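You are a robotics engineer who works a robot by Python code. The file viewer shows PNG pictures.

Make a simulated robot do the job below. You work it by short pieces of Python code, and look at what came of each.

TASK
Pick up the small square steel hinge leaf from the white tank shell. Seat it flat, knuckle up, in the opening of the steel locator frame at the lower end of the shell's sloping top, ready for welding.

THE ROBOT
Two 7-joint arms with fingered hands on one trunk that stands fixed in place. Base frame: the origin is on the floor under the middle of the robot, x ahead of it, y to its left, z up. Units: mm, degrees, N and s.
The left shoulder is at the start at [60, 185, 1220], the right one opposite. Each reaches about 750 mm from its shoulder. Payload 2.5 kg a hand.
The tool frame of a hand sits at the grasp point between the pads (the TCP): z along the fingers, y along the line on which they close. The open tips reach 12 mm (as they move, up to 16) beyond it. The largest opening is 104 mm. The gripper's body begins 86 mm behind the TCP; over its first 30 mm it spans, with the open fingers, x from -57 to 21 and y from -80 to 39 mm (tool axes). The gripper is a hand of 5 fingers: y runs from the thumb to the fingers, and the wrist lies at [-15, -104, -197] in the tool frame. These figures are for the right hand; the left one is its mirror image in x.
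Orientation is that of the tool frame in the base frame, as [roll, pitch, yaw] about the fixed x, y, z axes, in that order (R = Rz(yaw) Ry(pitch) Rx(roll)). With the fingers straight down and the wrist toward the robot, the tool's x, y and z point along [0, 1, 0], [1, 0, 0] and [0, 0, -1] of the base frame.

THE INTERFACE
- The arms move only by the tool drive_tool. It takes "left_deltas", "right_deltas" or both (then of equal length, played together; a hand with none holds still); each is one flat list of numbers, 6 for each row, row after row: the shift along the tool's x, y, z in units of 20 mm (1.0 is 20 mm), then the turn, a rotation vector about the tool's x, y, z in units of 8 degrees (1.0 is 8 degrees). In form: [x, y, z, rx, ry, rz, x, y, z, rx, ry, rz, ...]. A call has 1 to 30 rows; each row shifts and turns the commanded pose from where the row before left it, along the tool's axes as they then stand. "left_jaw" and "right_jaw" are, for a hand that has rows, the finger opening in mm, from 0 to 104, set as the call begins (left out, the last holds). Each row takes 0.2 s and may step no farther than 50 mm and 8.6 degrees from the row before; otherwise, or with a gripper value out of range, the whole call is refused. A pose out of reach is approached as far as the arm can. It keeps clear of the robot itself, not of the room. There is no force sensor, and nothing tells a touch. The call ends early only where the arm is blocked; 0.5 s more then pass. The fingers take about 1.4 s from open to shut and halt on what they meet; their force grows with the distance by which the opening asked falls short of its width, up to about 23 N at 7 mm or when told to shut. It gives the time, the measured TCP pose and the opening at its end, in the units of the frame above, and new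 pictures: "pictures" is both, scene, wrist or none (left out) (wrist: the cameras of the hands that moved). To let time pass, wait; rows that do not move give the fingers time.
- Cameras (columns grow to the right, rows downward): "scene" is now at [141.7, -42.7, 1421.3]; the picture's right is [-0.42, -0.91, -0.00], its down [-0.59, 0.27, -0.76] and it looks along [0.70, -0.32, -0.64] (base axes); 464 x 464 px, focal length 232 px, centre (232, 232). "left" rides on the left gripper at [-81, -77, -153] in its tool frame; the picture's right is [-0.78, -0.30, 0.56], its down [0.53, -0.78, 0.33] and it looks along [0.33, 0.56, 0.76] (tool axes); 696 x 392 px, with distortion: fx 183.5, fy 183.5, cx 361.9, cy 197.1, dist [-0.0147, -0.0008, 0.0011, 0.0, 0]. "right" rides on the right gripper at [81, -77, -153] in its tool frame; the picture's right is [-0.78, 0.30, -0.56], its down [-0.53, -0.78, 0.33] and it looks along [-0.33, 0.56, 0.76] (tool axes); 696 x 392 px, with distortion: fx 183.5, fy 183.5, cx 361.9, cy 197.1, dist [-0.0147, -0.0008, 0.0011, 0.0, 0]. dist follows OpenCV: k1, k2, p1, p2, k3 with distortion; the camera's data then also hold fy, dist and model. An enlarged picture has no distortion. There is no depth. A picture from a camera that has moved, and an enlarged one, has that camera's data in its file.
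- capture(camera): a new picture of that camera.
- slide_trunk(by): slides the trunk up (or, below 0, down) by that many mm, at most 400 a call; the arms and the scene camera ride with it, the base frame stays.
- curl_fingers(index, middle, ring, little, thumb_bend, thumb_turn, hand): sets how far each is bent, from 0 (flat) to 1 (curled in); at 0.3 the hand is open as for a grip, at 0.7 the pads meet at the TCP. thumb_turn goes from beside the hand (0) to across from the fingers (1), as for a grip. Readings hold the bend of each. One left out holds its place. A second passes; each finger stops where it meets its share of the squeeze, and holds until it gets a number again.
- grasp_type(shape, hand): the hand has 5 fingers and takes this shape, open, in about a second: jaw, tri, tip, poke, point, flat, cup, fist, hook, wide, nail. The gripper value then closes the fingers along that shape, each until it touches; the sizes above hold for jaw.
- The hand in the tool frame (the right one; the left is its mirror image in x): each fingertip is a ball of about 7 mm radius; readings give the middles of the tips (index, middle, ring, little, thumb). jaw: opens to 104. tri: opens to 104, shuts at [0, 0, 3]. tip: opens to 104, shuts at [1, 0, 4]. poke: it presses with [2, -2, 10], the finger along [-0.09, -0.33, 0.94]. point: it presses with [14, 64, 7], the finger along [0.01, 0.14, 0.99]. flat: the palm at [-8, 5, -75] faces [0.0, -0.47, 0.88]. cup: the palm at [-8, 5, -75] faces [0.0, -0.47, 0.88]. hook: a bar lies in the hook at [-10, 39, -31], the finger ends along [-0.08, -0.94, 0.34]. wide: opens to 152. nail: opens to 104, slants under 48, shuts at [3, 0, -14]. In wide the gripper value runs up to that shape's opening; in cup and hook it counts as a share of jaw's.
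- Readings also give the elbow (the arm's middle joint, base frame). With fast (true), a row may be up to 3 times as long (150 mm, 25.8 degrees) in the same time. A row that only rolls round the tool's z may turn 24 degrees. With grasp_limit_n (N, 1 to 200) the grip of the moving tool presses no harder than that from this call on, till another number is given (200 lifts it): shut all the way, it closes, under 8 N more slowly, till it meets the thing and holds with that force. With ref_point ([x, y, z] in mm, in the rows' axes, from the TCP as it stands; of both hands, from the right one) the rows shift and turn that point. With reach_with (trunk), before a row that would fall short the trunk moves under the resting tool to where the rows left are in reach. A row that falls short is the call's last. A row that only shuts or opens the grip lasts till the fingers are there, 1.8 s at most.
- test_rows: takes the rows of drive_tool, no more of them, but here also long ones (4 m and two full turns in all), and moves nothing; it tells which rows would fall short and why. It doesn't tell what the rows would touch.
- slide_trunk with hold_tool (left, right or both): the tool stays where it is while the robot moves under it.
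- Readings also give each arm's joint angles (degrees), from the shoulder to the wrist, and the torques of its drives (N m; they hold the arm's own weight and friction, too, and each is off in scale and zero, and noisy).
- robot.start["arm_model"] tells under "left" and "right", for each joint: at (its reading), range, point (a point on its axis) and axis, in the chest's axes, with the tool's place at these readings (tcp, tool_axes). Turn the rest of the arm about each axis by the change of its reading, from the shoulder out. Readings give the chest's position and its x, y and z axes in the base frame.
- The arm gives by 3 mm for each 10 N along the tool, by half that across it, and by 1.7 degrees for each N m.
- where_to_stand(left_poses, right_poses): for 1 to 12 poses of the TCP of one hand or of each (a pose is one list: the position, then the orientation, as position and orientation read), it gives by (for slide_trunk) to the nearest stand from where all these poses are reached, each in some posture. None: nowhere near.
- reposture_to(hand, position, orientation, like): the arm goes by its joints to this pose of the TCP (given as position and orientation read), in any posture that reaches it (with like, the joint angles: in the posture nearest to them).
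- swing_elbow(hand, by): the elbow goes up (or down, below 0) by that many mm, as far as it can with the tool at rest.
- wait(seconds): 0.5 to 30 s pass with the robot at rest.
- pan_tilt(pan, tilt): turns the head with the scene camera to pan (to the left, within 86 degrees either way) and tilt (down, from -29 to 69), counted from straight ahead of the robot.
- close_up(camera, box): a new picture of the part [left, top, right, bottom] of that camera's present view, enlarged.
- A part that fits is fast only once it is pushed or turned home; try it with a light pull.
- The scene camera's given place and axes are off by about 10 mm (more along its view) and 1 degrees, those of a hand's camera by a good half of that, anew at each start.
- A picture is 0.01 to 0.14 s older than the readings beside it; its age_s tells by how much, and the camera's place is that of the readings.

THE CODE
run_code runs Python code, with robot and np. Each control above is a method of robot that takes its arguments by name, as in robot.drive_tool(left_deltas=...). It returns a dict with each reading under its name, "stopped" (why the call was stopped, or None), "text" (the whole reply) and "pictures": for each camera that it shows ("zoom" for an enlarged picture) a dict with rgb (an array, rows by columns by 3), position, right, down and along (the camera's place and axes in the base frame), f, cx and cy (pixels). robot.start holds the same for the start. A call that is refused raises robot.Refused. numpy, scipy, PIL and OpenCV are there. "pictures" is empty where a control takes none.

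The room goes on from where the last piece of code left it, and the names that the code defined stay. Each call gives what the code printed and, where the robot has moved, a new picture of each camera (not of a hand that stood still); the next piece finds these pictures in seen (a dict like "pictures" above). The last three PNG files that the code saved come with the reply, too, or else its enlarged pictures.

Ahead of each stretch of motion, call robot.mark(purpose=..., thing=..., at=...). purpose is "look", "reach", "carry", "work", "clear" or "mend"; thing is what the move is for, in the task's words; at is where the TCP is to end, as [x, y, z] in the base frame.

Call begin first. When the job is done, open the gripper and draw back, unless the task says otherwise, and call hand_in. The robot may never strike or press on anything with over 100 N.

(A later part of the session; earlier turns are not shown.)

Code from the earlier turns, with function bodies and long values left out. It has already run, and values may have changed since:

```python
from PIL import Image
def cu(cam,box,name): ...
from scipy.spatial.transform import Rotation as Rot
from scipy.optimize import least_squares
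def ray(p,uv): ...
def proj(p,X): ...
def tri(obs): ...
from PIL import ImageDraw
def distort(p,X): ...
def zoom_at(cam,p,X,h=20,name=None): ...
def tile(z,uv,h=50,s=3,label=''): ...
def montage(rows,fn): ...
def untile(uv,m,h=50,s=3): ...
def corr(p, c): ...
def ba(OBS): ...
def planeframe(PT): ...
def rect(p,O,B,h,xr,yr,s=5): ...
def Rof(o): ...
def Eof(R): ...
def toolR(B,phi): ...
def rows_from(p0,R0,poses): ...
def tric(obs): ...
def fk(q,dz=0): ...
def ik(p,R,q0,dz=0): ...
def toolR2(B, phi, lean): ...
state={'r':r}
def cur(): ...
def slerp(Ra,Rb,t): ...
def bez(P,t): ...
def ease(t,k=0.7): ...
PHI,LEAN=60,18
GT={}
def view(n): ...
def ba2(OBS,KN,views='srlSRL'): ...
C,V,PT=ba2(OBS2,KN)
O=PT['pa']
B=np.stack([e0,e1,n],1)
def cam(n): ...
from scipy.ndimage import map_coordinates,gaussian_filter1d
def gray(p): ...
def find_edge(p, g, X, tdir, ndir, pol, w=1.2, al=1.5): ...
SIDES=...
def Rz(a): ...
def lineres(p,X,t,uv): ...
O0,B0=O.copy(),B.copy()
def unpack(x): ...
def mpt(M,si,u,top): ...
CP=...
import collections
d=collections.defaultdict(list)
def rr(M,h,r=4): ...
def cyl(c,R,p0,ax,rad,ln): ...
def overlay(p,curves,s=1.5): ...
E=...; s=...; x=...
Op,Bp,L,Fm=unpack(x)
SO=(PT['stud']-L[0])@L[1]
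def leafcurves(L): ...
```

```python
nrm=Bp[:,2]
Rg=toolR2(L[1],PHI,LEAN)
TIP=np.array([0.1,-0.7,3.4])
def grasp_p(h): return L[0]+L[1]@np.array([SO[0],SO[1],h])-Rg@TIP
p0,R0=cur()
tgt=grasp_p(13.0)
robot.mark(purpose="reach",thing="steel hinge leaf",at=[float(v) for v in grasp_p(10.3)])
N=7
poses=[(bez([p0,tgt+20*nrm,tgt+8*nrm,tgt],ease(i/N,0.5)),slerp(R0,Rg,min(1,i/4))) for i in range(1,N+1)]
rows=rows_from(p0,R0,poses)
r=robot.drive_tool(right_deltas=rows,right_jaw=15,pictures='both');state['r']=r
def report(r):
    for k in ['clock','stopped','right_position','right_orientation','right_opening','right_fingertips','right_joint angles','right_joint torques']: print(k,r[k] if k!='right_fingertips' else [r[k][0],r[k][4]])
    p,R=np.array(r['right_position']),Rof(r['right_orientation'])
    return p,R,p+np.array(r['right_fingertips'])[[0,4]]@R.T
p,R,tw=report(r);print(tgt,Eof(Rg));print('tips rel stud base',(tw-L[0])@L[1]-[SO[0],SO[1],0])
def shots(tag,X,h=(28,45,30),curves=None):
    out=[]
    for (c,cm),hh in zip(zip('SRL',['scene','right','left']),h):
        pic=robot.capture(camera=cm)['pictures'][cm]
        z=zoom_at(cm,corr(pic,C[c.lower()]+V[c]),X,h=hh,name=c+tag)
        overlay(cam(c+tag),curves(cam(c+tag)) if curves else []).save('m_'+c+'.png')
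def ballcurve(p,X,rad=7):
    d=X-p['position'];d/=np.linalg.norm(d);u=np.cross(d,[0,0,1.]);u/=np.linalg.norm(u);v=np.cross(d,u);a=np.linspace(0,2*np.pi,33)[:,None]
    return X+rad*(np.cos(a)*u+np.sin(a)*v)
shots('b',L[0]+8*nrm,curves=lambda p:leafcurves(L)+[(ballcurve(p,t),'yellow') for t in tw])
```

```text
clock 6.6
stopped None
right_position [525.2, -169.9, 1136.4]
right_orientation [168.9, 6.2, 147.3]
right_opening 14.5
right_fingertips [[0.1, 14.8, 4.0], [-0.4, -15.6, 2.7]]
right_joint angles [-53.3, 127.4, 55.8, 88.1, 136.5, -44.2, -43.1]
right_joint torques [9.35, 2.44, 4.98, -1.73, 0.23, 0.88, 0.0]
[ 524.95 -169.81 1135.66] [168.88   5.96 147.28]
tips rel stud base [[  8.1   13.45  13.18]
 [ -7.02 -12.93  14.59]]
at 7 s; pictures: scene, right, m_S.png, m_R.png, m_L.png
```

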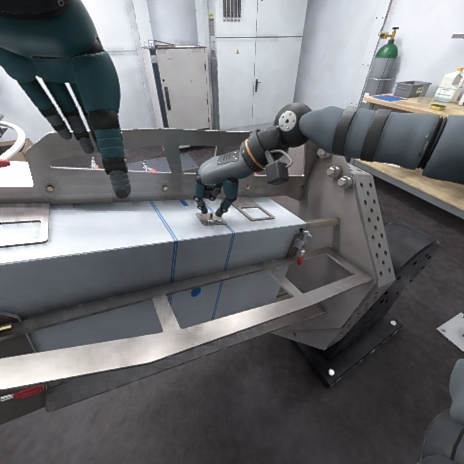

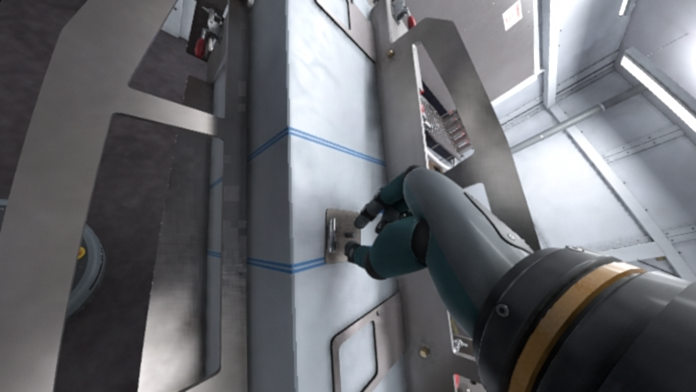

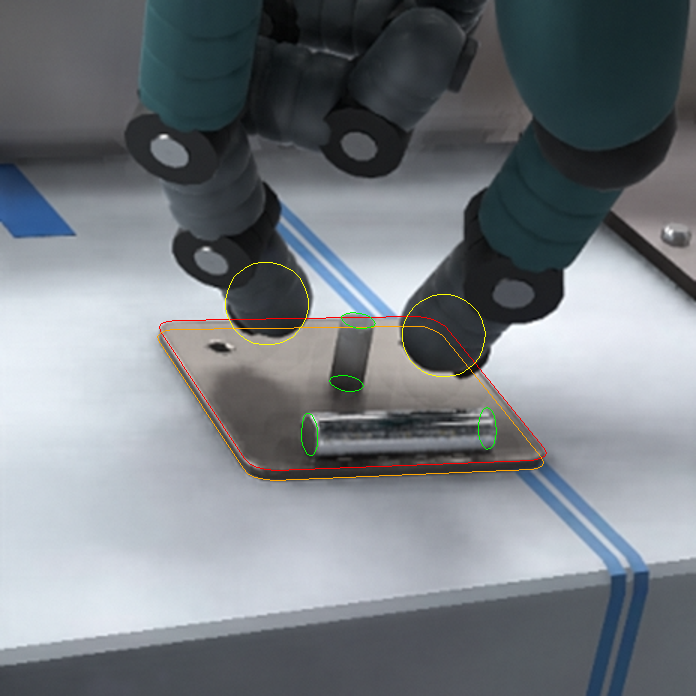

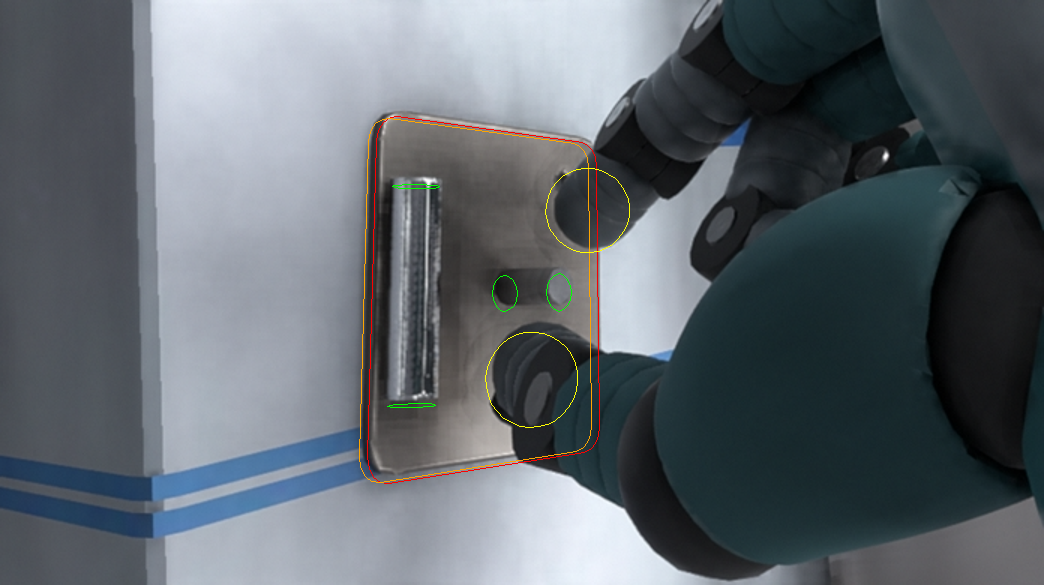

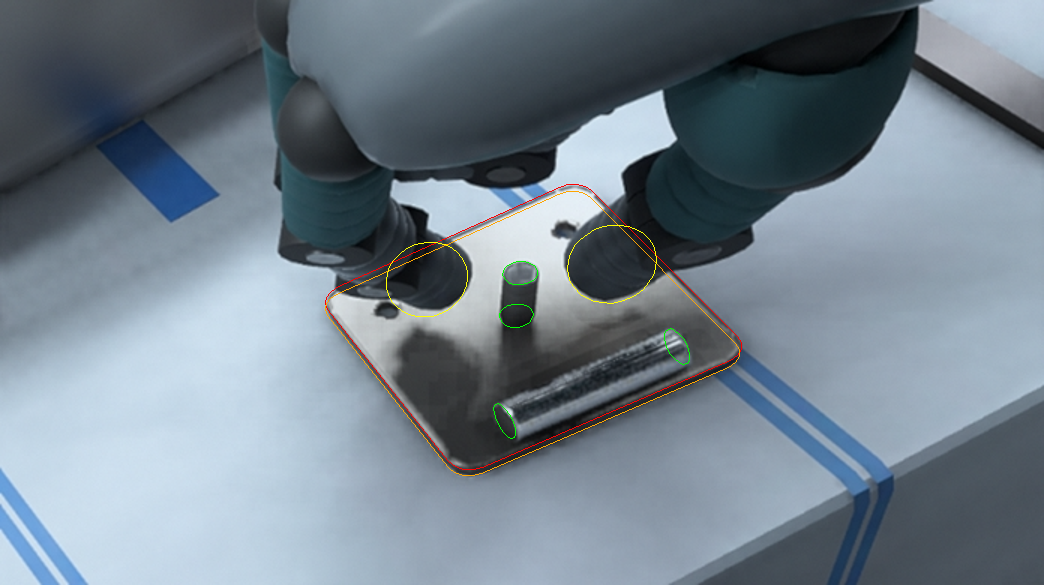

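```python
p0,R0=cur()
tgt=p0+L[1]@np.array([-0.35,-0.05,-3.7])
r=robot.drive_tool(right_deltas=rows_from(p0,R0,[(tgt,R0)]));state['r']=r
p,R,tw=report(r);rel=(tw-L[0])@L[1]-[SO[0],SO[1],0];print('tips rel stud base',rel)
m=rel.mean(0)
if abs(m[0]*0.866-m[1]*0.5)<0.9 and m[2]<11.2:
    r=robot.drive_tool(right_deltas=[0]*6,right_jaw=0,grasp_limit_n=7.5,pictures='both');state['r']=r
    p,R,tw=report(r);print('tips rel stud base',(tw-L[0])@L[1]-[SO[0],SO[1],0])
shots('c',L[0]+8*nrm,curves=lambda p:leafcurves(L)+[(ballcurve(p,t),'yellow') for t in tw])
```

```text
clock 7.2
stopped None
right_position [525.1, -168.0, 1132.8]
right_orientation [168.9, 6.2, 147.3]
right_opening 14.5
right_fingertips [[0.1, 14.8, 4.0], [-0.4, -15.6, 2.7]]
right_joint angles [-53.5, 127.3, 55.6, 88.8, 136.2, -43.5, -42.8]
right_joint torques [9.52, 2.28, 4.92, -1.49, 0.21, 0.77, 0.01]
tips rel stud base [[  8.29  14.32   9.21]
 [ -6.82 -12.06  10.62]]
clock 8.3
stopped None
right_position [525.1, -168.0, 1133.0]
right_orientation [168.9, 6.2, 147.3]
right_opening 1.6
right_fingertips [[1.2, 6.6, 3.8], [0.1, -10.5, 2.6]]
right_joint angles [-53.5, 127.3, 55.6, 88.7, 136.2, -43.5, -42.8]
right_joint torques [8.86, 3.43, 4.94, -1.63, 0.22, 0.88, 0.01]
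tips rel stud base [[ 3.22  7.82  9.25]
 [-4.73 -7.33 10.75]]
at 11 s; pictures: scene, right, m_S.png, m_R.png, m_L.png
```

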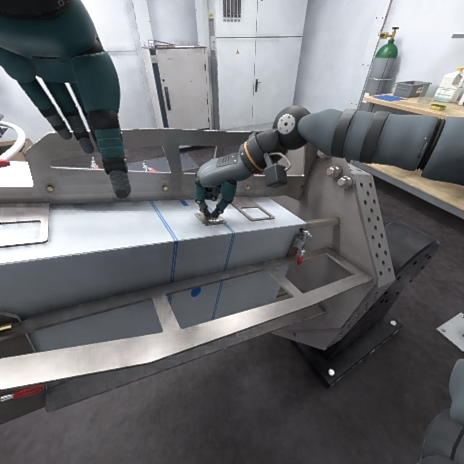

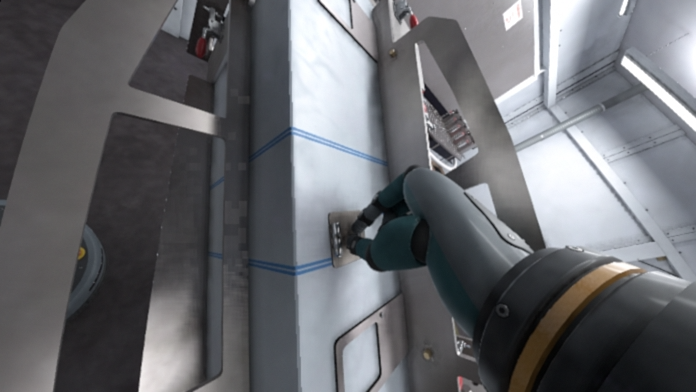

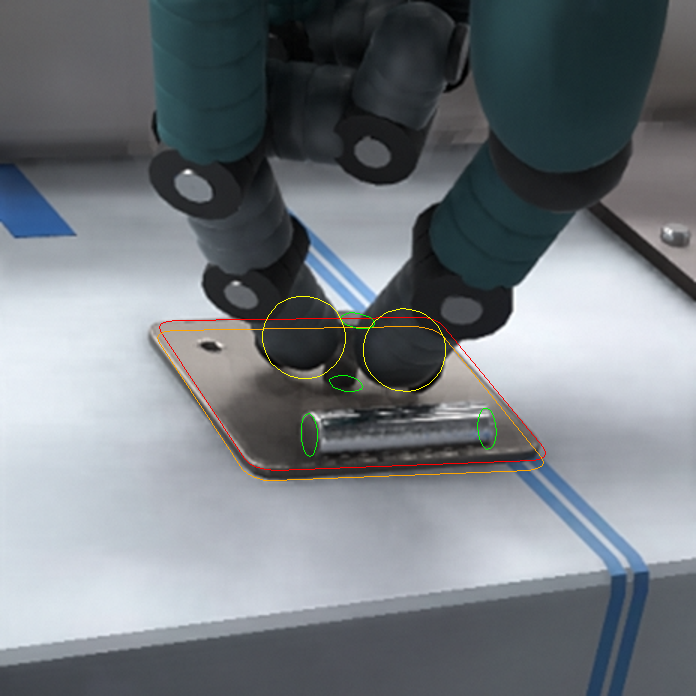

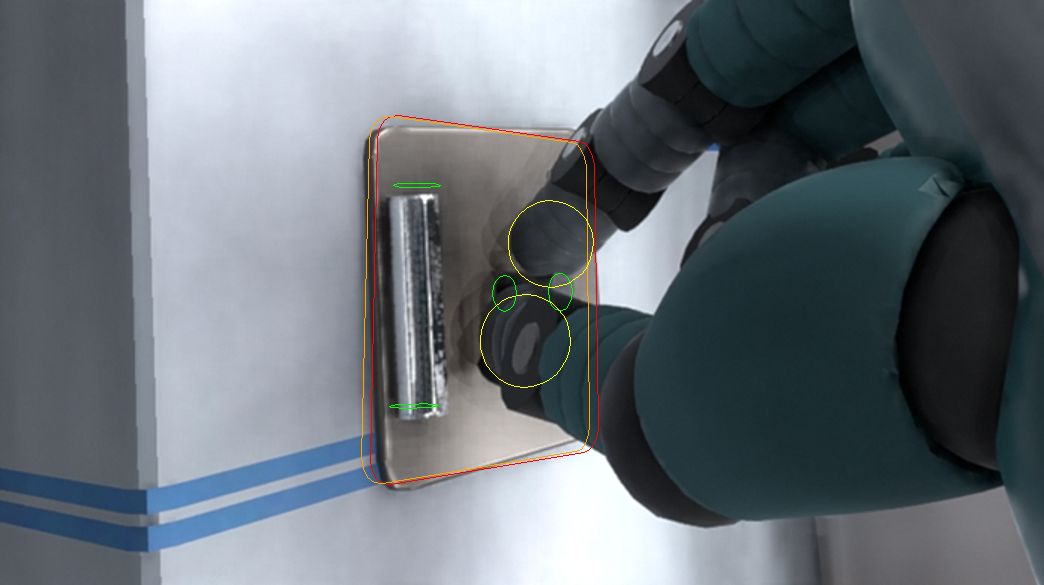

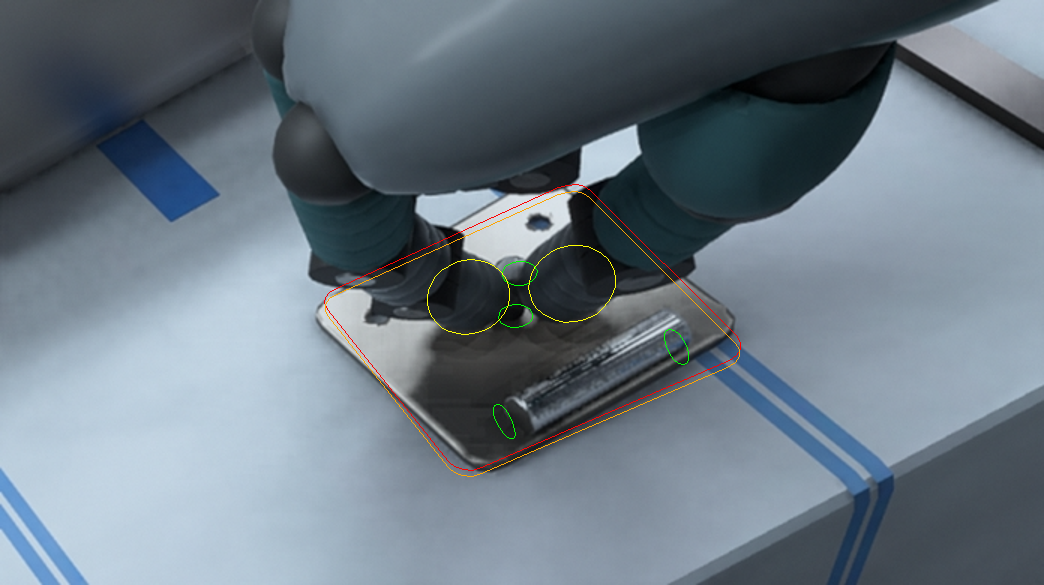

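```python
def fit_leaf(names,L0,dof6=True,ws=(2.5,1.5,1.0,0.7),verbose=True,skip=None):
    y=np.zeros(6)
    def mk(y): return (L0[0]+L0[1]@y[:3],L0[1]@Rot.from_rotvec(y[3:],degrees=True).as_matrix(),L0[2],L0[3])
    cp={n_:cam(n_) for n_ in names};gs={n_:gray(cp[n_]) for n_ in names}
    sg=np.array([5,5,5,8,8,8.]) if dof6 else np.array([5,5,.01,.01,.01,8])
    for w in ws:
        M=mk(y);E=[]
        for n_ in names:
            p=cp[n_]
            for si in range(4):
                for u in np.linspace(-20,20,15):
                    if skip and skip(n_,si,u): continue
                    X,t,nn=mpt(M,si,u,0);top=0 if (p['position']-X)@nn>0 else 1
                    X,t,nn=mpt(M,si,u,top)
                    # the background just outside must be bright (not a finger)
                    uv=proj(p,X+nn*(w+0.8))-0.5
                    if map_coordinates(gs[n_],[[uv[1]],[uv[0]]],order=1)[0]<105: continue
                    uv=find_edge(p,gs[n_],X,t,nn,+1,w,al=1.0)
                    if uv is not None:E.append((n_,si,u,top,uv))
        def res(y):
            M=mk(y);return np.concatenate([[lineres(cp[n_],*mpt(M,si,u,top)[:2],uv) for n_,si,u,top,uv in E],0.3*y/sg])
        s=least_squares(res,y,loss='cauchy',f_scale=0.25);y=s.x
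    if verbose:
        d=collections.defaultdict(list)
        for e,f in zip(E,s.fun): d[e[0],e[1]].append(f)
        print({k:(len(v),round(float(np.median(v)),2)) for k,v in d.items()})
    return mk(y)
def relto(M,Fr): return (M[0]-Fr[0])@Fr[1],Rot.from_matrix(Fr[1].T@M[1]).as_rotvec(degrees=True)
def about_stud(M,ang,sh=(0,0,0)):
    s0=M[0]+M[1]@np.array([SO[0],SO[1],0]);R=M[1]@Rz(ang)
    return (s0+M[1]@np.array(sh,float)-R@np.array([SO[0],SO[1],0]),R,M[2],M[3])
Lc=fit_leaf(['Sc','Lc'],about_stud(L,7,(0.5,0.5,0)));print(relto(Lc,L))
shots('d',L[0]+8*nrm,curves=lambda p:leafcurves(Lc)+[(ballcurve(p,t),'yellow') for t in tw])
Ld=fit_leaf(['Sd','Ld'],Lc);print(relto(Ld,L))
print('tips rel stud',(tw-Ld[0])@Ld[1]-[SO[0],SO[1],0])
print('stud in tool',(Ld[0]+Ld[1]@np.array([SO[0],SO[1],10])-p)@R)
```

```text
{('Sc', 0): (6, -0.03), ('Sc', 1): (4, -0.05), ('Sc', 2): (10, 0.0), ('Sc', 3): (7, 0.25), ('Lc', 0): (6, 0.02), ('Lc', 2): (15, 0.02), ('Lc', 3): (5, -0.16)}
(array([1.91, 0.23, 0.12]), array([0.54, 0.09, 7.61]))
{('Sd', 0): (7, 0.01), ('Sd', 1): (3, 0.0), ('Sd', 2): (15, 0.0), ('Sd', 3): (10, 0.0), ('Ld', 0): (1, -1.11), ('Ld', 3): (2, 0.02)}
(array([ 4.88, -0.8 , -1.1 ]), array([-0.23, -0.15, 11.72]))
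tips rel stud [[  0.12   8.33  10.38]
 [-10.74  -4.9   11.85]]
stud in tool [-3.86  0.3   5.84]
at 17 s; pictures: m_S.png, m_R.png, m_L.png
```

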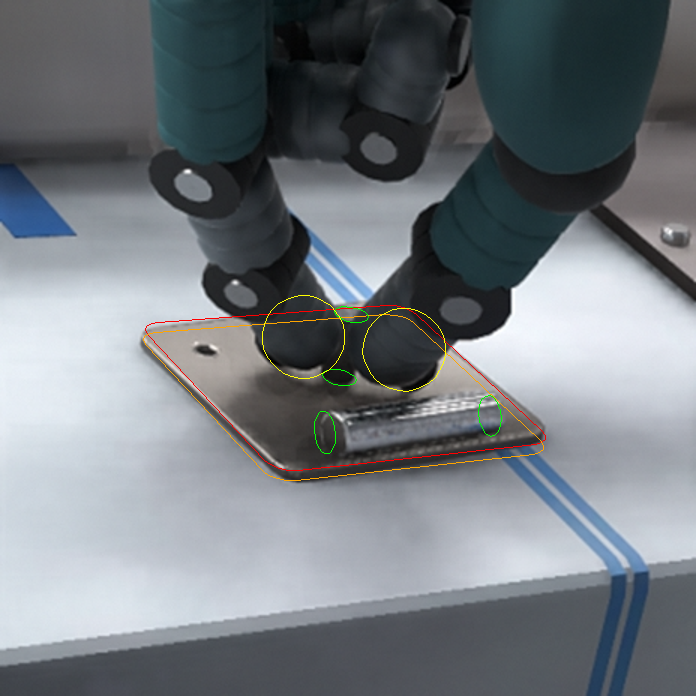

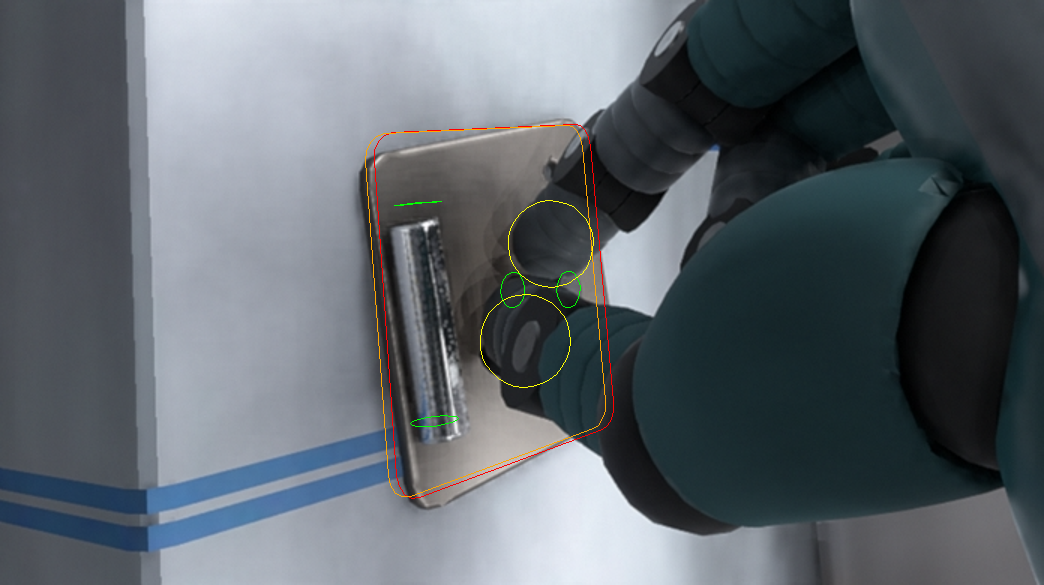

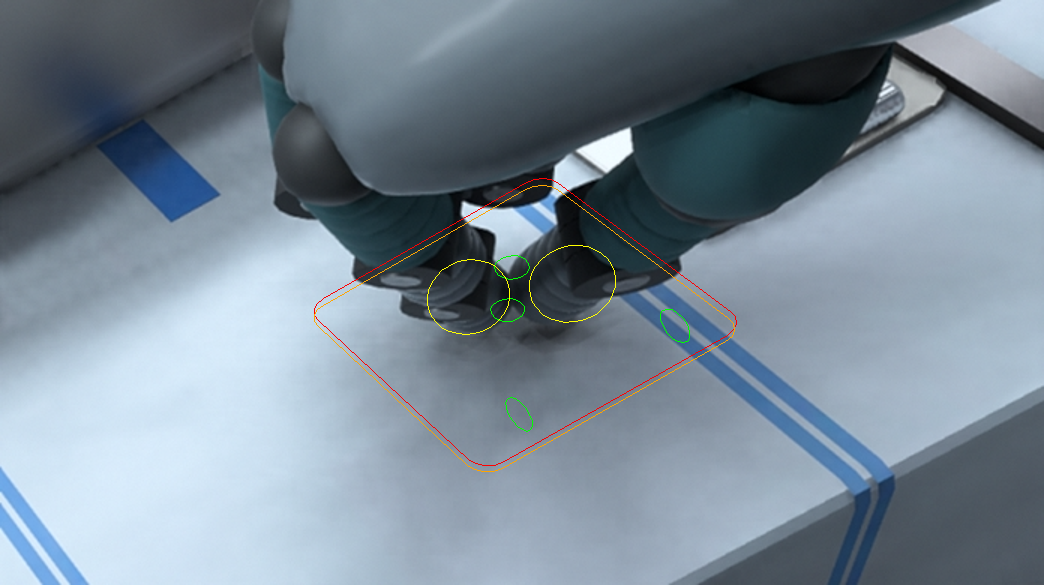

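```python
for cm in ['scene','right','left']:
    r_=robot.capture(camera=cm)
print(r_['text'])
shots('e',(L[0]+Fm[0])/2,h=(45,85,55))
```

```text
taken
at 17 s; pictures: m_S.png, m_R.png, m_L.png
```

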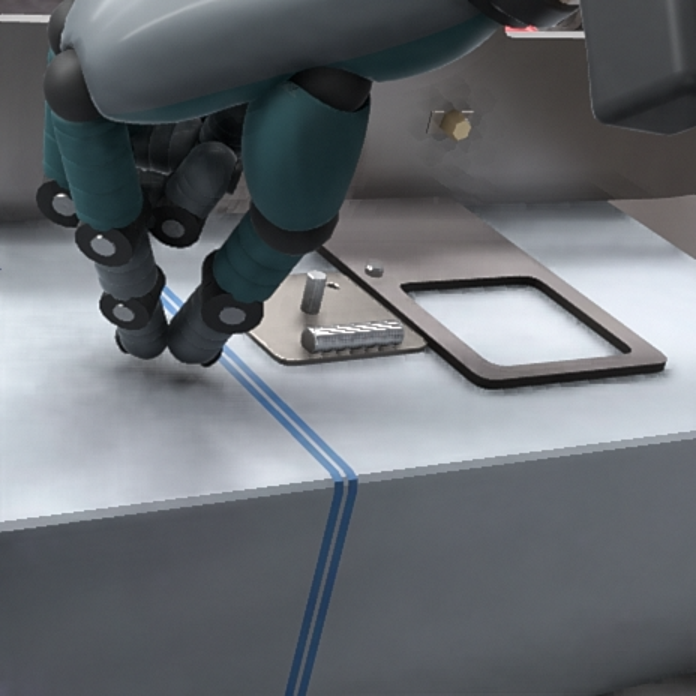

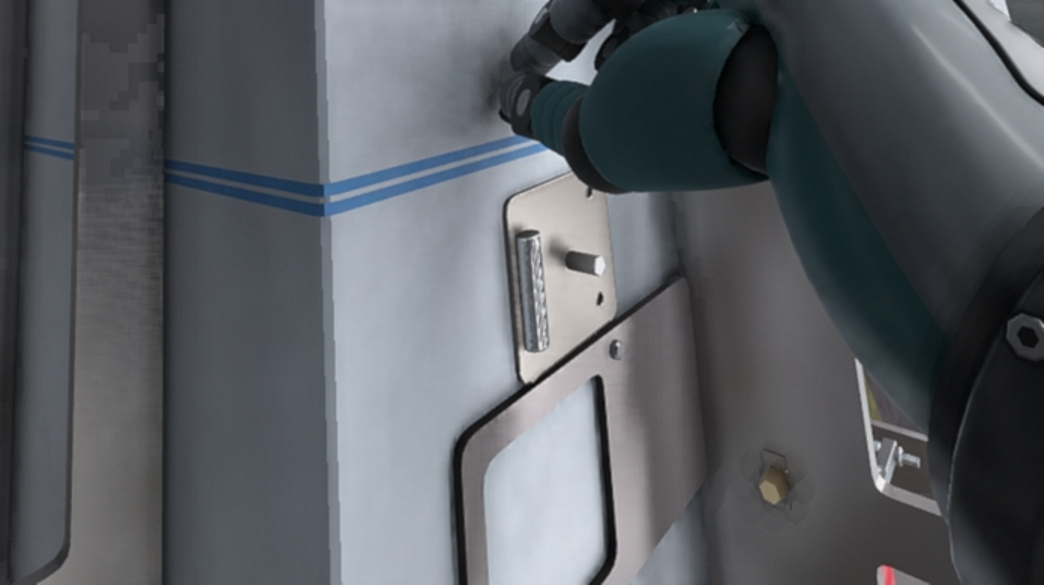

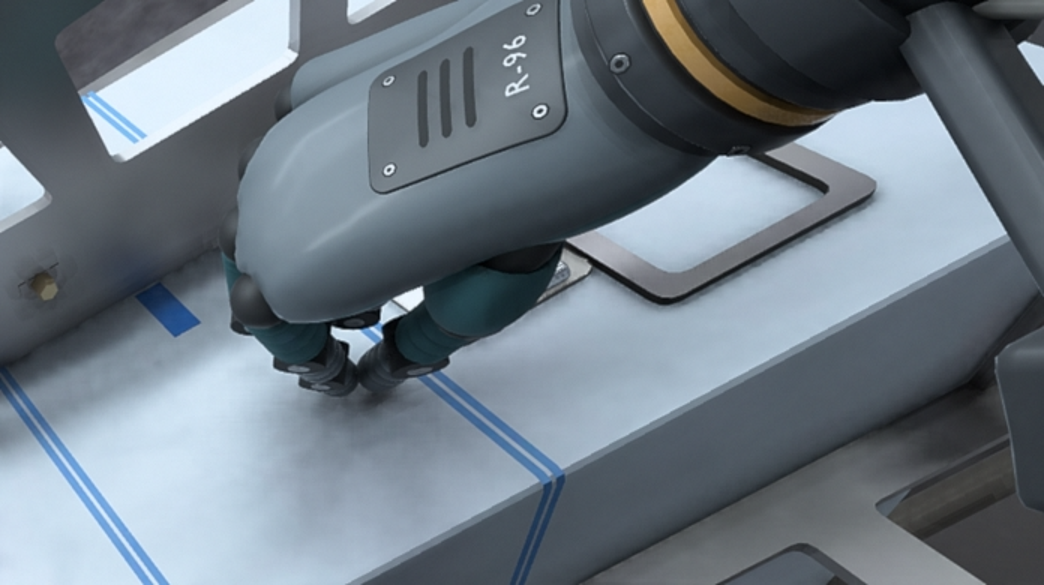

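```python
print(state['r']['text'])
def onplane(p,uv,h):
    o,d=ray(p,uv);t=((Op+h*nrm-o)@nrm)/(d@nrm);return (o+t*d-Op)@Bp
print(onplane(cam('Se'),(316/1.5,274/1.5),14),onplane(cam('Re'),(599/1.5,265/1.5),14))
a=onplane(cam('Se'),(316/1.5,274/1.5),14)
Le=(Op+Bp@np.array([a[0]-2,a[1],0]),Bp,L[2],L[3])
shots('e',Le[0]+5*nrm,h=(25,45,30))
Le=fit_leaf(['Se','Re'],Le,dof6=False,skip=lambda n,si,u: si==3);print(relto(Le,(Op,Bp)),relto(Le,Fm))
for c in 'SRL': overlay(cam(c+'e'),leafcurves(Le)+[(rr(Fm,Fm[3]),'red')]).save('m_'+c+'.png')
print('wall bolts',(PT['bolt']-Op)@Bp,(PT['boltA']-Op)@Bp)
```

```text
clock: 8.3
left_position: [415.4, -26.8, 1314.5]
left_orientation: [-179.9, -0.1, 90.0]
left_opening: 103.5
left_shape: jaw
left_bend: [0.3, 0.3, 0.3, 0.3, 0.3, 0.97]
left_fingertips: [[-5.5, 58.0, 2.9], [11.3, 58.6, 4.0], [28.2, 60.2, 0.3], [42.3, 57.0, -18.6], [0.3, -58.8, 1.8]]
left_joint angles: [129.6, 10.0, -75.0, 79.5, 89.7, -105.6, 69.8]
left_joint torques: [9.37, 1.52, 3.14, -2.53, -0.59, 0.3, 0.06]
left_elbow: [262.1, 213.1, 1392.3]
right_position: [525.1, -168.0, 1133.0]
right_orientation: [168.9, 6.2, 147.3]
right_opening: 1.6
right_shape: tip
right_bend: [0.68, 0.93, 0.95, 0.96, 0.69, 1.0]
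right_fingertips: [[1.2, 6.6, 3.8], [-8.9, -3.5, -47.3], [-24.9, -7.1, -56.5], [-37.1, -7.8, -61.7], [0.1, -10.5, 2.6]]
right_joint angles: [-53.5, 127.3, 55.6, 88.7, 136.2, -43.5, -42.8]
right_joint torques: [8.86, 3.43, 4.94, -1.63, 0.22, 0.88, 0.01]
right_elbow: [209.0, -392.3, 1314.4]
right joints allow a turn about the tool's z of: [30.0, -50.0]
trunk travel left (down, up): [-775.0, 75.0]
chest position: [5.0, -1.9, 1220.8]
chest axes: [[1.0, 0.0, -0.0038], [0.0, 1.0, 0.0014], [0.0038, -0.0014, 1.0]]
head pan, tilt: [-24.6, 40.0]
[19.44  5.78 14.  ] [17.57  5.61 14.  ]
{('Se', 1): (15, -0.29), ('Se', 2): (6, 0.14), ('Re', 0): (12, 0.0), ('Re', 1): (15, 0.1), ('Re', 2): (11, -0.04)}
(array([16.29,  4.97,  0.  ]), array([-0.  ,  0.  ,  1.41])) (array([15.75, 65.06,  0.  ]), array([-0.  ,  0.  ,  1.35]))
wall bolts [ 83.52 -88.97  33.21] [ 83.79 137.    33.12]
at 17 s; pictures: m_S.png, m_R.png, m_L.png
```

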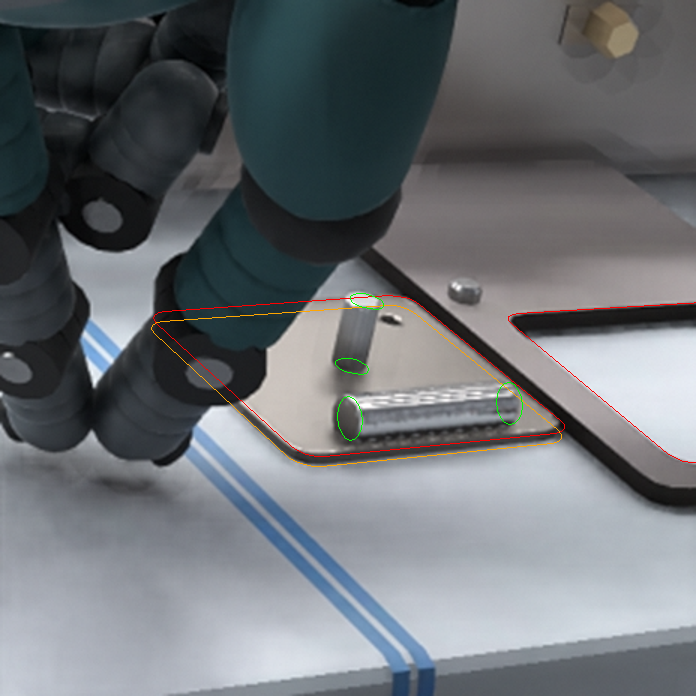

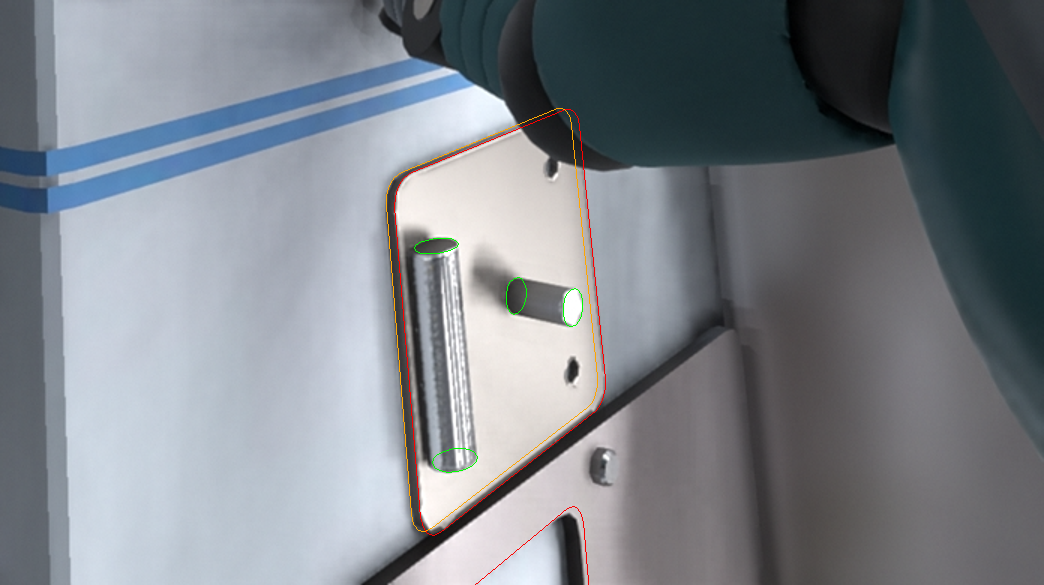

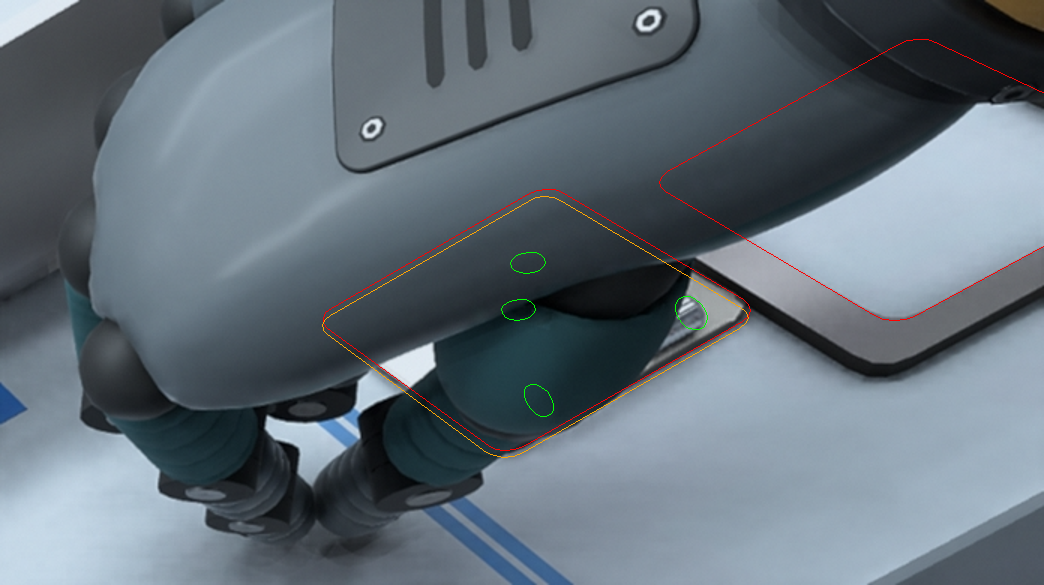

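```python
def toolR3(B,phi,pitch=-4.0,lean=0):
    return toolR2(B,phi,lean)@Rot.from_rotvec([pitch,0,0],degrees=True).as_matrix()
p0,R0=cur();qn=np.array(state['r']['right_joint angles'])
sE=Le[0]+Le[1]@np.array([SO[0],SO[1],13.5]);sF=Fm[0]+Fm[1]@np.array([SO[0],SO[1],13.5])
for phi in (30,35,38,40,43):
    Ra,Rb=toolR3(Le[1],phi),toolR3(Fm[1],phi)
    poses=[(sE+40*nrm,Ra),(sE,Ra),(sE+15*nrm,Ra),(sF+15*nrm,Rb),(sF,Rb),(sF+60*nrm,Rb)]
    t=robot.test_rows(right_deltas=rows_from(p0,R0,poses))
    print(phi,ik(sE,Ra,qn)[0].round(),ik(sF,Rb,qn)[0].round(),ik(sF,Rb,qn,50)[0].round(),t['text'].split('\n')[0])
```

```text
30 [-62. 130.  54.  67. 151. -52. -37.] [-63. 125.  51.  60. 155. -58. -46.] [-66. 126.  44.  62. 164. -51. -55.] every row is in reach
35 [-64. 131.  56.  63. 155. -56. -44.] [-66. 127.  53.  55. 159. -62. -53.] [-66. 126.  44.  62. 164. -53. -58.] every row is in reach
38 [-66. 132.  57.  60. 156. -59. -48.] [-66. 129.  50.  52. 164. -65. -58.] [-66. 126.  45.  62. 164. -54. -61.] every row is in reach
40 [-66. 133.  56.  58. 159. -60. -52.] [-66. 129.  50.  52. 164. -66. -60.] [-66. 126.  45.  62. 164. -54. -62.] every row is in reach
43 [-66. 135.  53.  55. 164. -63. -57.] [-66. 129.  50.  52. 164. -67. -62.] [-66. 126.  45.  61. 164. -56. -65.] right hand would fall short: row 4, 5, 6 (row 4: joint 1, 5 at its end (1 is at the shoulder); short by 12.0 mm and 0.0 degrees; another posture of the arm reaches the last pose; with reach_with the robot looks for a place from which the rows are in reach)
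at 17 s; pictures: scene
```

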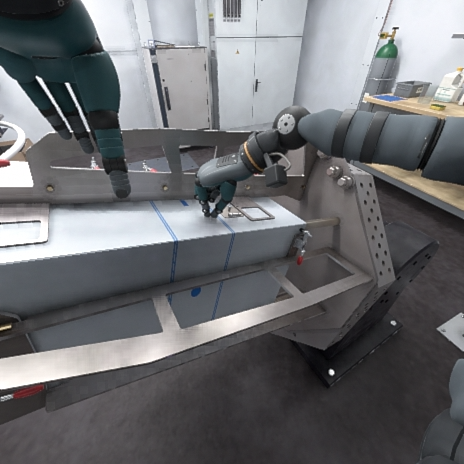

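```python
PHI=33
Rg=toolR3(Le[1],PHI)
p0,R0=cur()
robot.mark(purpose="mend",thing="steel hinge leaf",at=[float(v) for v in sE])
hov=Op+Bp@np.array([2,10,48])
N=7
poses=[(bez([p0,p0+35*nrm,hov],ease(i/N,0.5)),slerp(R0,Rg,ease(i/N,0.5))) for i in range(1,N+1)]
r=robot.drive_tool(right_deltas=rows_from(p0,R0,poses));state['r']=r
report(r);print(hov,Eof(Rg))
r=robot.grasp_type(shape='tri',hand='right');state['r']=r
print(r['right_fingertips'],r['right_bend'],r['right_opening'],r['right_position'])
shots('f',Le[0]+45*nrm,h=(55,110,70),curves=lambda p:leafcurves(Le)+[(rr(Fm,Fm[3]),'red')])
```

```text
clock 18.8
stopped None
right_position [537.5, -232.4, 1150.0]
right_orientation [169.1, -14.9, 130.9]
right_opening 0.0
right_fingertips [[1.9, 2.7, 4.1], [-0.9, -8.6, 3.8]]
right_joint angles [-57.2, 126.5, 56.5, 69.0, 148.4, -57.5, -35.6]
right_joint torques [9.67, 3.07, 4.58, -1.35, 0.41, 0.64, -0.05]
[ 539.32 -231.99 1150.18] [169.32 -14.81 130.85]
[[7.5, 57.2, 2.6], [-9.2, 54.9, 4.0], [-24.9, -7.1, -56.5], [-37.1, -7.8, -61.7], [-0.1, -54.5, 3.4]] [0.31, 0.33, 0.95, 0.96, 0.32, 0.97] 98.0 [537.5, -232.2, 1149.7]
at 20 s; pictures: scene, right, m_S.png, m_R.png, m_L.png
```

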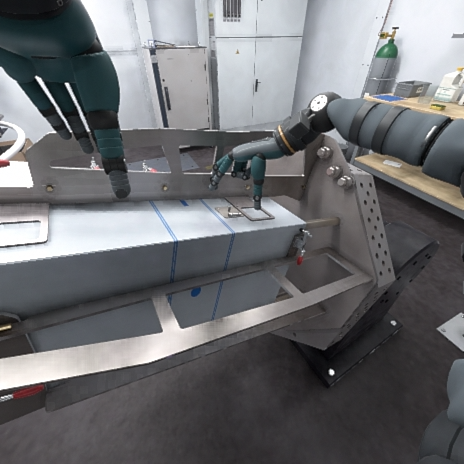

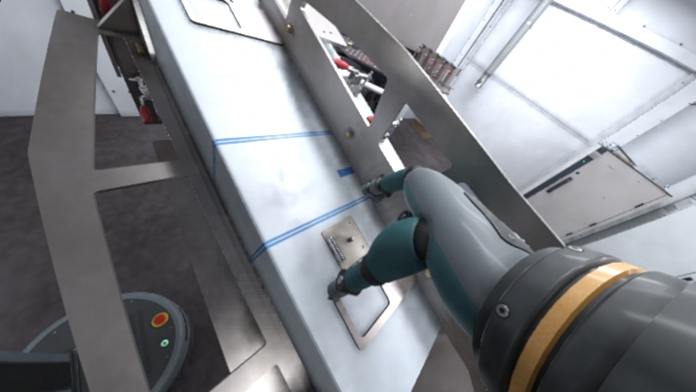

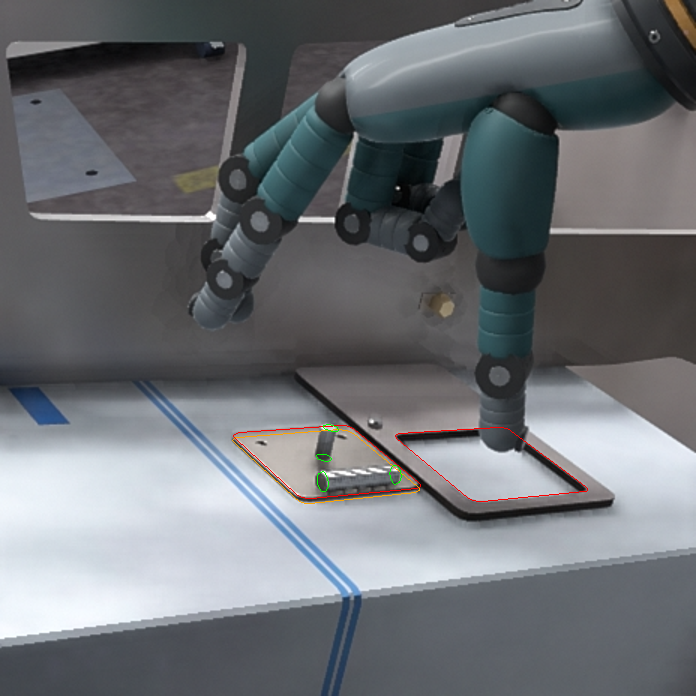

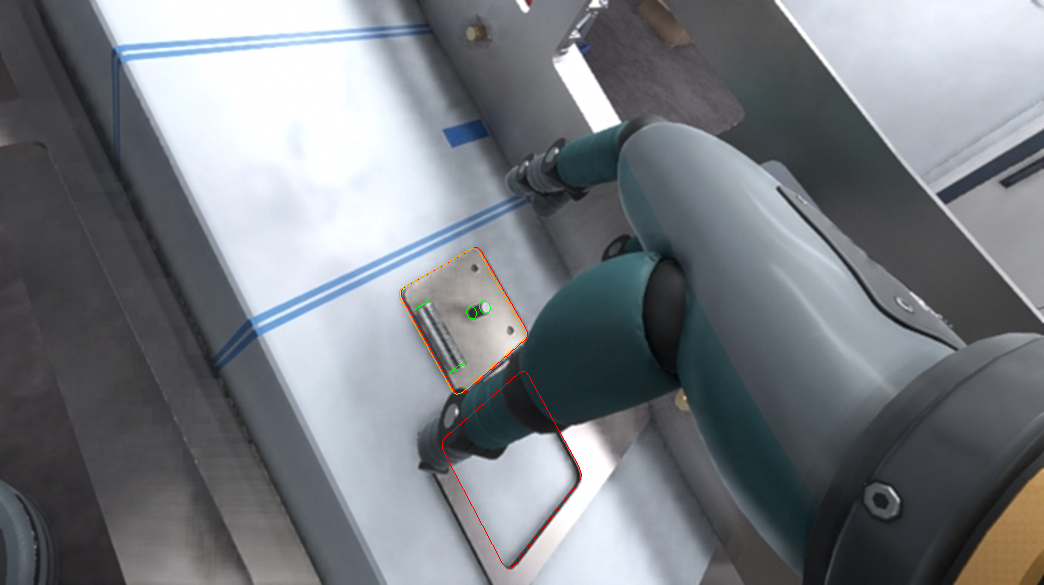

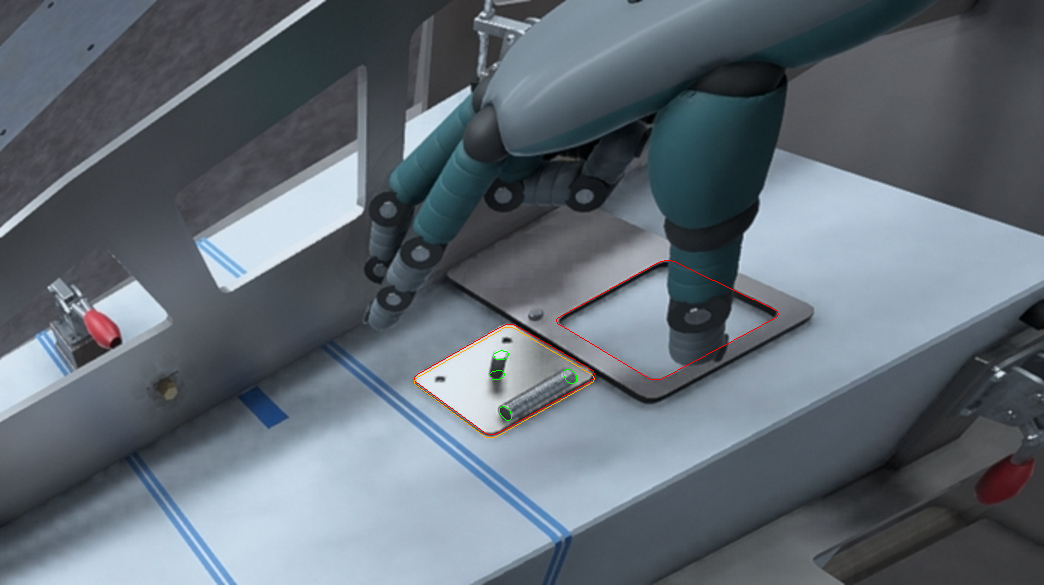

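```python
shots('g',Le[0]+5*nrm,h=(25,35,25))
Le=fit_leaf(['Sg','Lg'],Le,dof6=False,ws=(1.2,0.8,0.6),skip=lambda n,si,u: si==3);print(relto(Le,(Op,Bp)),relto(Le,Fm))
Rg=toolR3(Le[1],PHI)
STUD=np.array([-0.9,1.2,3.6])
def grasp_p(h): return Le[0]+Le[1]@np.array([SO[0],SO[1],h])-Rg@STUD
p0,R0=cur()
tgt=grasp_p(19)
robot.mark(purpose="mend",thing="steel hinge leaf",at=[float(v) for v in grasp_p(10)])
N=8
poses=[(bez([p0,tgt+22*nrm,tgt],ease(i/N,0.7)),slerp(R0,Rg,i/N)) for i in range(1,N+1)]
r=robot.drive_tool(right_deltas=rows_from(p0,R0,poses),right_jaw=8,grasp_limit_n=3.5);state['r']=r
def report(r):
    for k in ['clock','stopped','right_position','right_orientation','right_opening','right_bend','right_fingertips','right_joint angles']: print(k,r[k] if k!='right_fingertips' else [r[k][i] for i in (0,1,4)])
    p,R=np.array(r['right_position']),Rof(r['right_orientation'])
    return p,R,p+np.array(r['right_fingertips'])[[0,1,4]]@R.T
p,R,tw=report(r);print(tgt,Eof(Rg));print('tips rel stud base',(tw-Le[0])@Le[1]-[SO[0],SO[1],0]);print('stud in tool',(Le[0]+Le[1]@np.array([SO[0],SO[1],19])-p)@R)
shots('h',Le[0]+12*nrm,curves=lambda p:leafcurves(Le)+[(ballcurve(p,t),'yellow') for t in tw])
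```

```text
{('Sg', 1): (13, 0.01), ('Sg', 2): (15, 0.13), ('Lg', 0): (14, -0.0), ('Lg', 1): (4, -0.02), ('Lg', 2): (15, -0.09)}
(array([17.13,  5.03, -0.  ]), array([-0.  ,  0.  ,  1.71])) (array([16.58, 65.12, -0.  ]), array([-0.  ,  0.  ,  1.65]))
clock 21.9
stopped None
right_position [553.9, -230.4, 1123.5]
right_orientation [169.2, -14.8, 130.9]
right_opening 7.1
right_bend [0.66, 0.67, 0.95, 0.96, 0.67, 1.0]
right_fingertips [[9.0, 11.1, 4.2], [-9.2, 11.5, 4.7], [0.0, -11.7, 2.8]]
right_joint angles [-62.9, 128.8, 57.7, 65.5, 150.0, -55.3, -39.3]
[ 553.07 -228.3  1123.54] [169.24 -14.77 131.15]
tips rel stud base [[  3.54  11.57  19.7 ]
 [ 13.75  -3.5   19.23]
 [-10.8   -8.35  19.46]]
stud in tool [1.18 1.84 4.24]
at 22 s; pictures: scene, right, m_S.png, m_R.png, m_L.png
```

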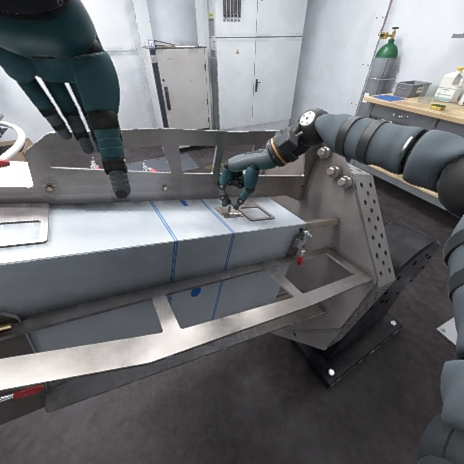

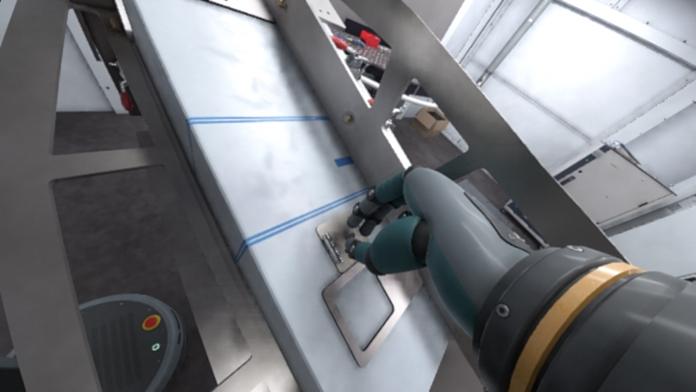

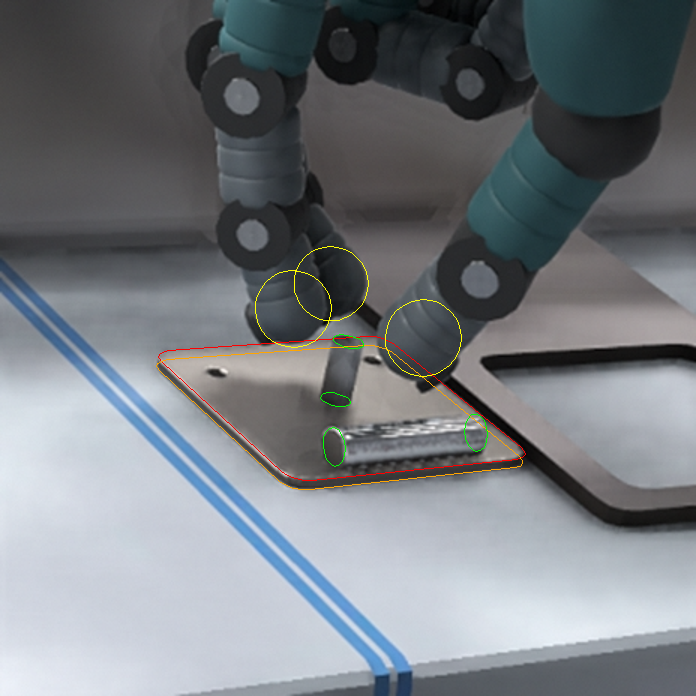

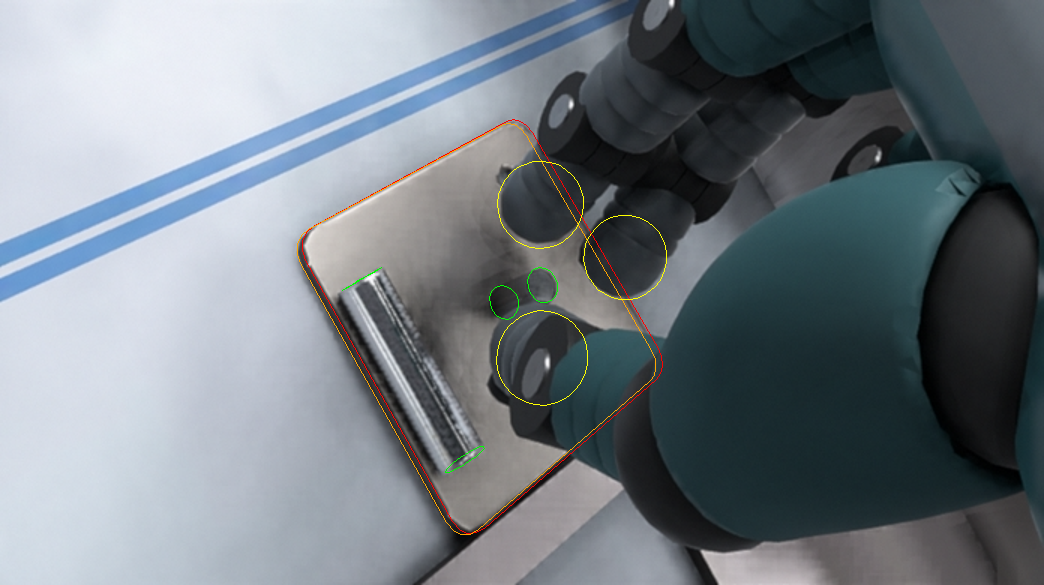

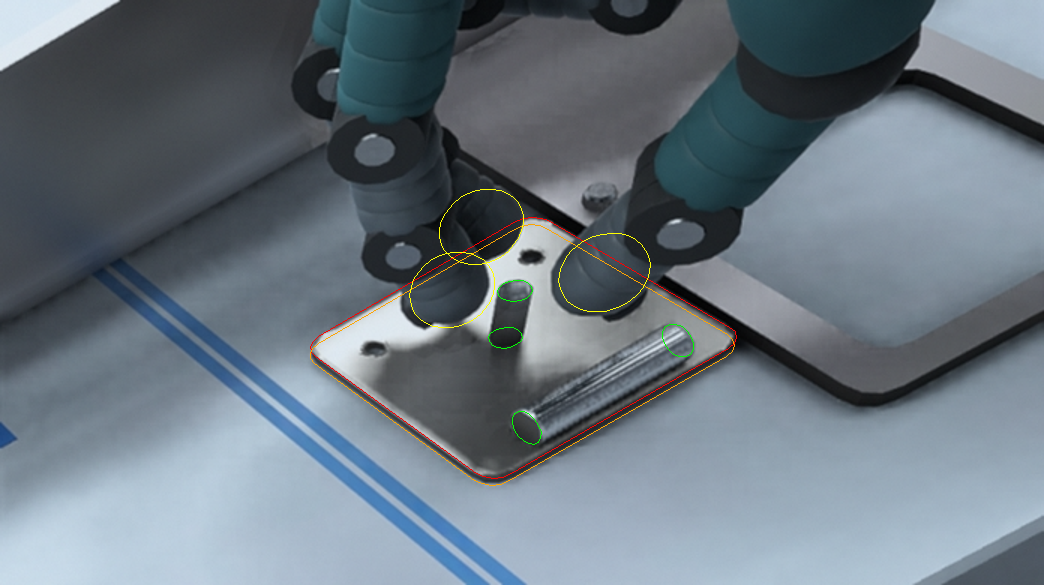

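```python
rows=[]
for j in (2,0):
    row=[]
    for c,cm in zip('SRL',['scene','right','left']):
        pic=robot.capture(camera=cm)['pictures'][cm]
        nm=c+'n%d'%j
        z=zoom_at(cm,corr(pic,C[c.lower()]+V[c]),tw[j],h=25,name=nm)
        q=proj(cam(nm),tw[j]);GT[nm]=q
        z2=dict(z);z2['rgb']=(255*(z['rgb']/255.)**0.6).astype(np.uint8)
        im=tile(z2,q,h=100,s=2,label=nm)
        cv=(proj(cam(nm),ballcurve(cam(nm),tw[j]))-np.round(q)+100)*2
        ImageDraw.Draw(im).line([tuple(a) for a in cv],fill='yellow')
        row.append(im)
    rows.append(row)
montage(rows,'m1.png')
```

```text
at 22 s; pictures: m1.png
```

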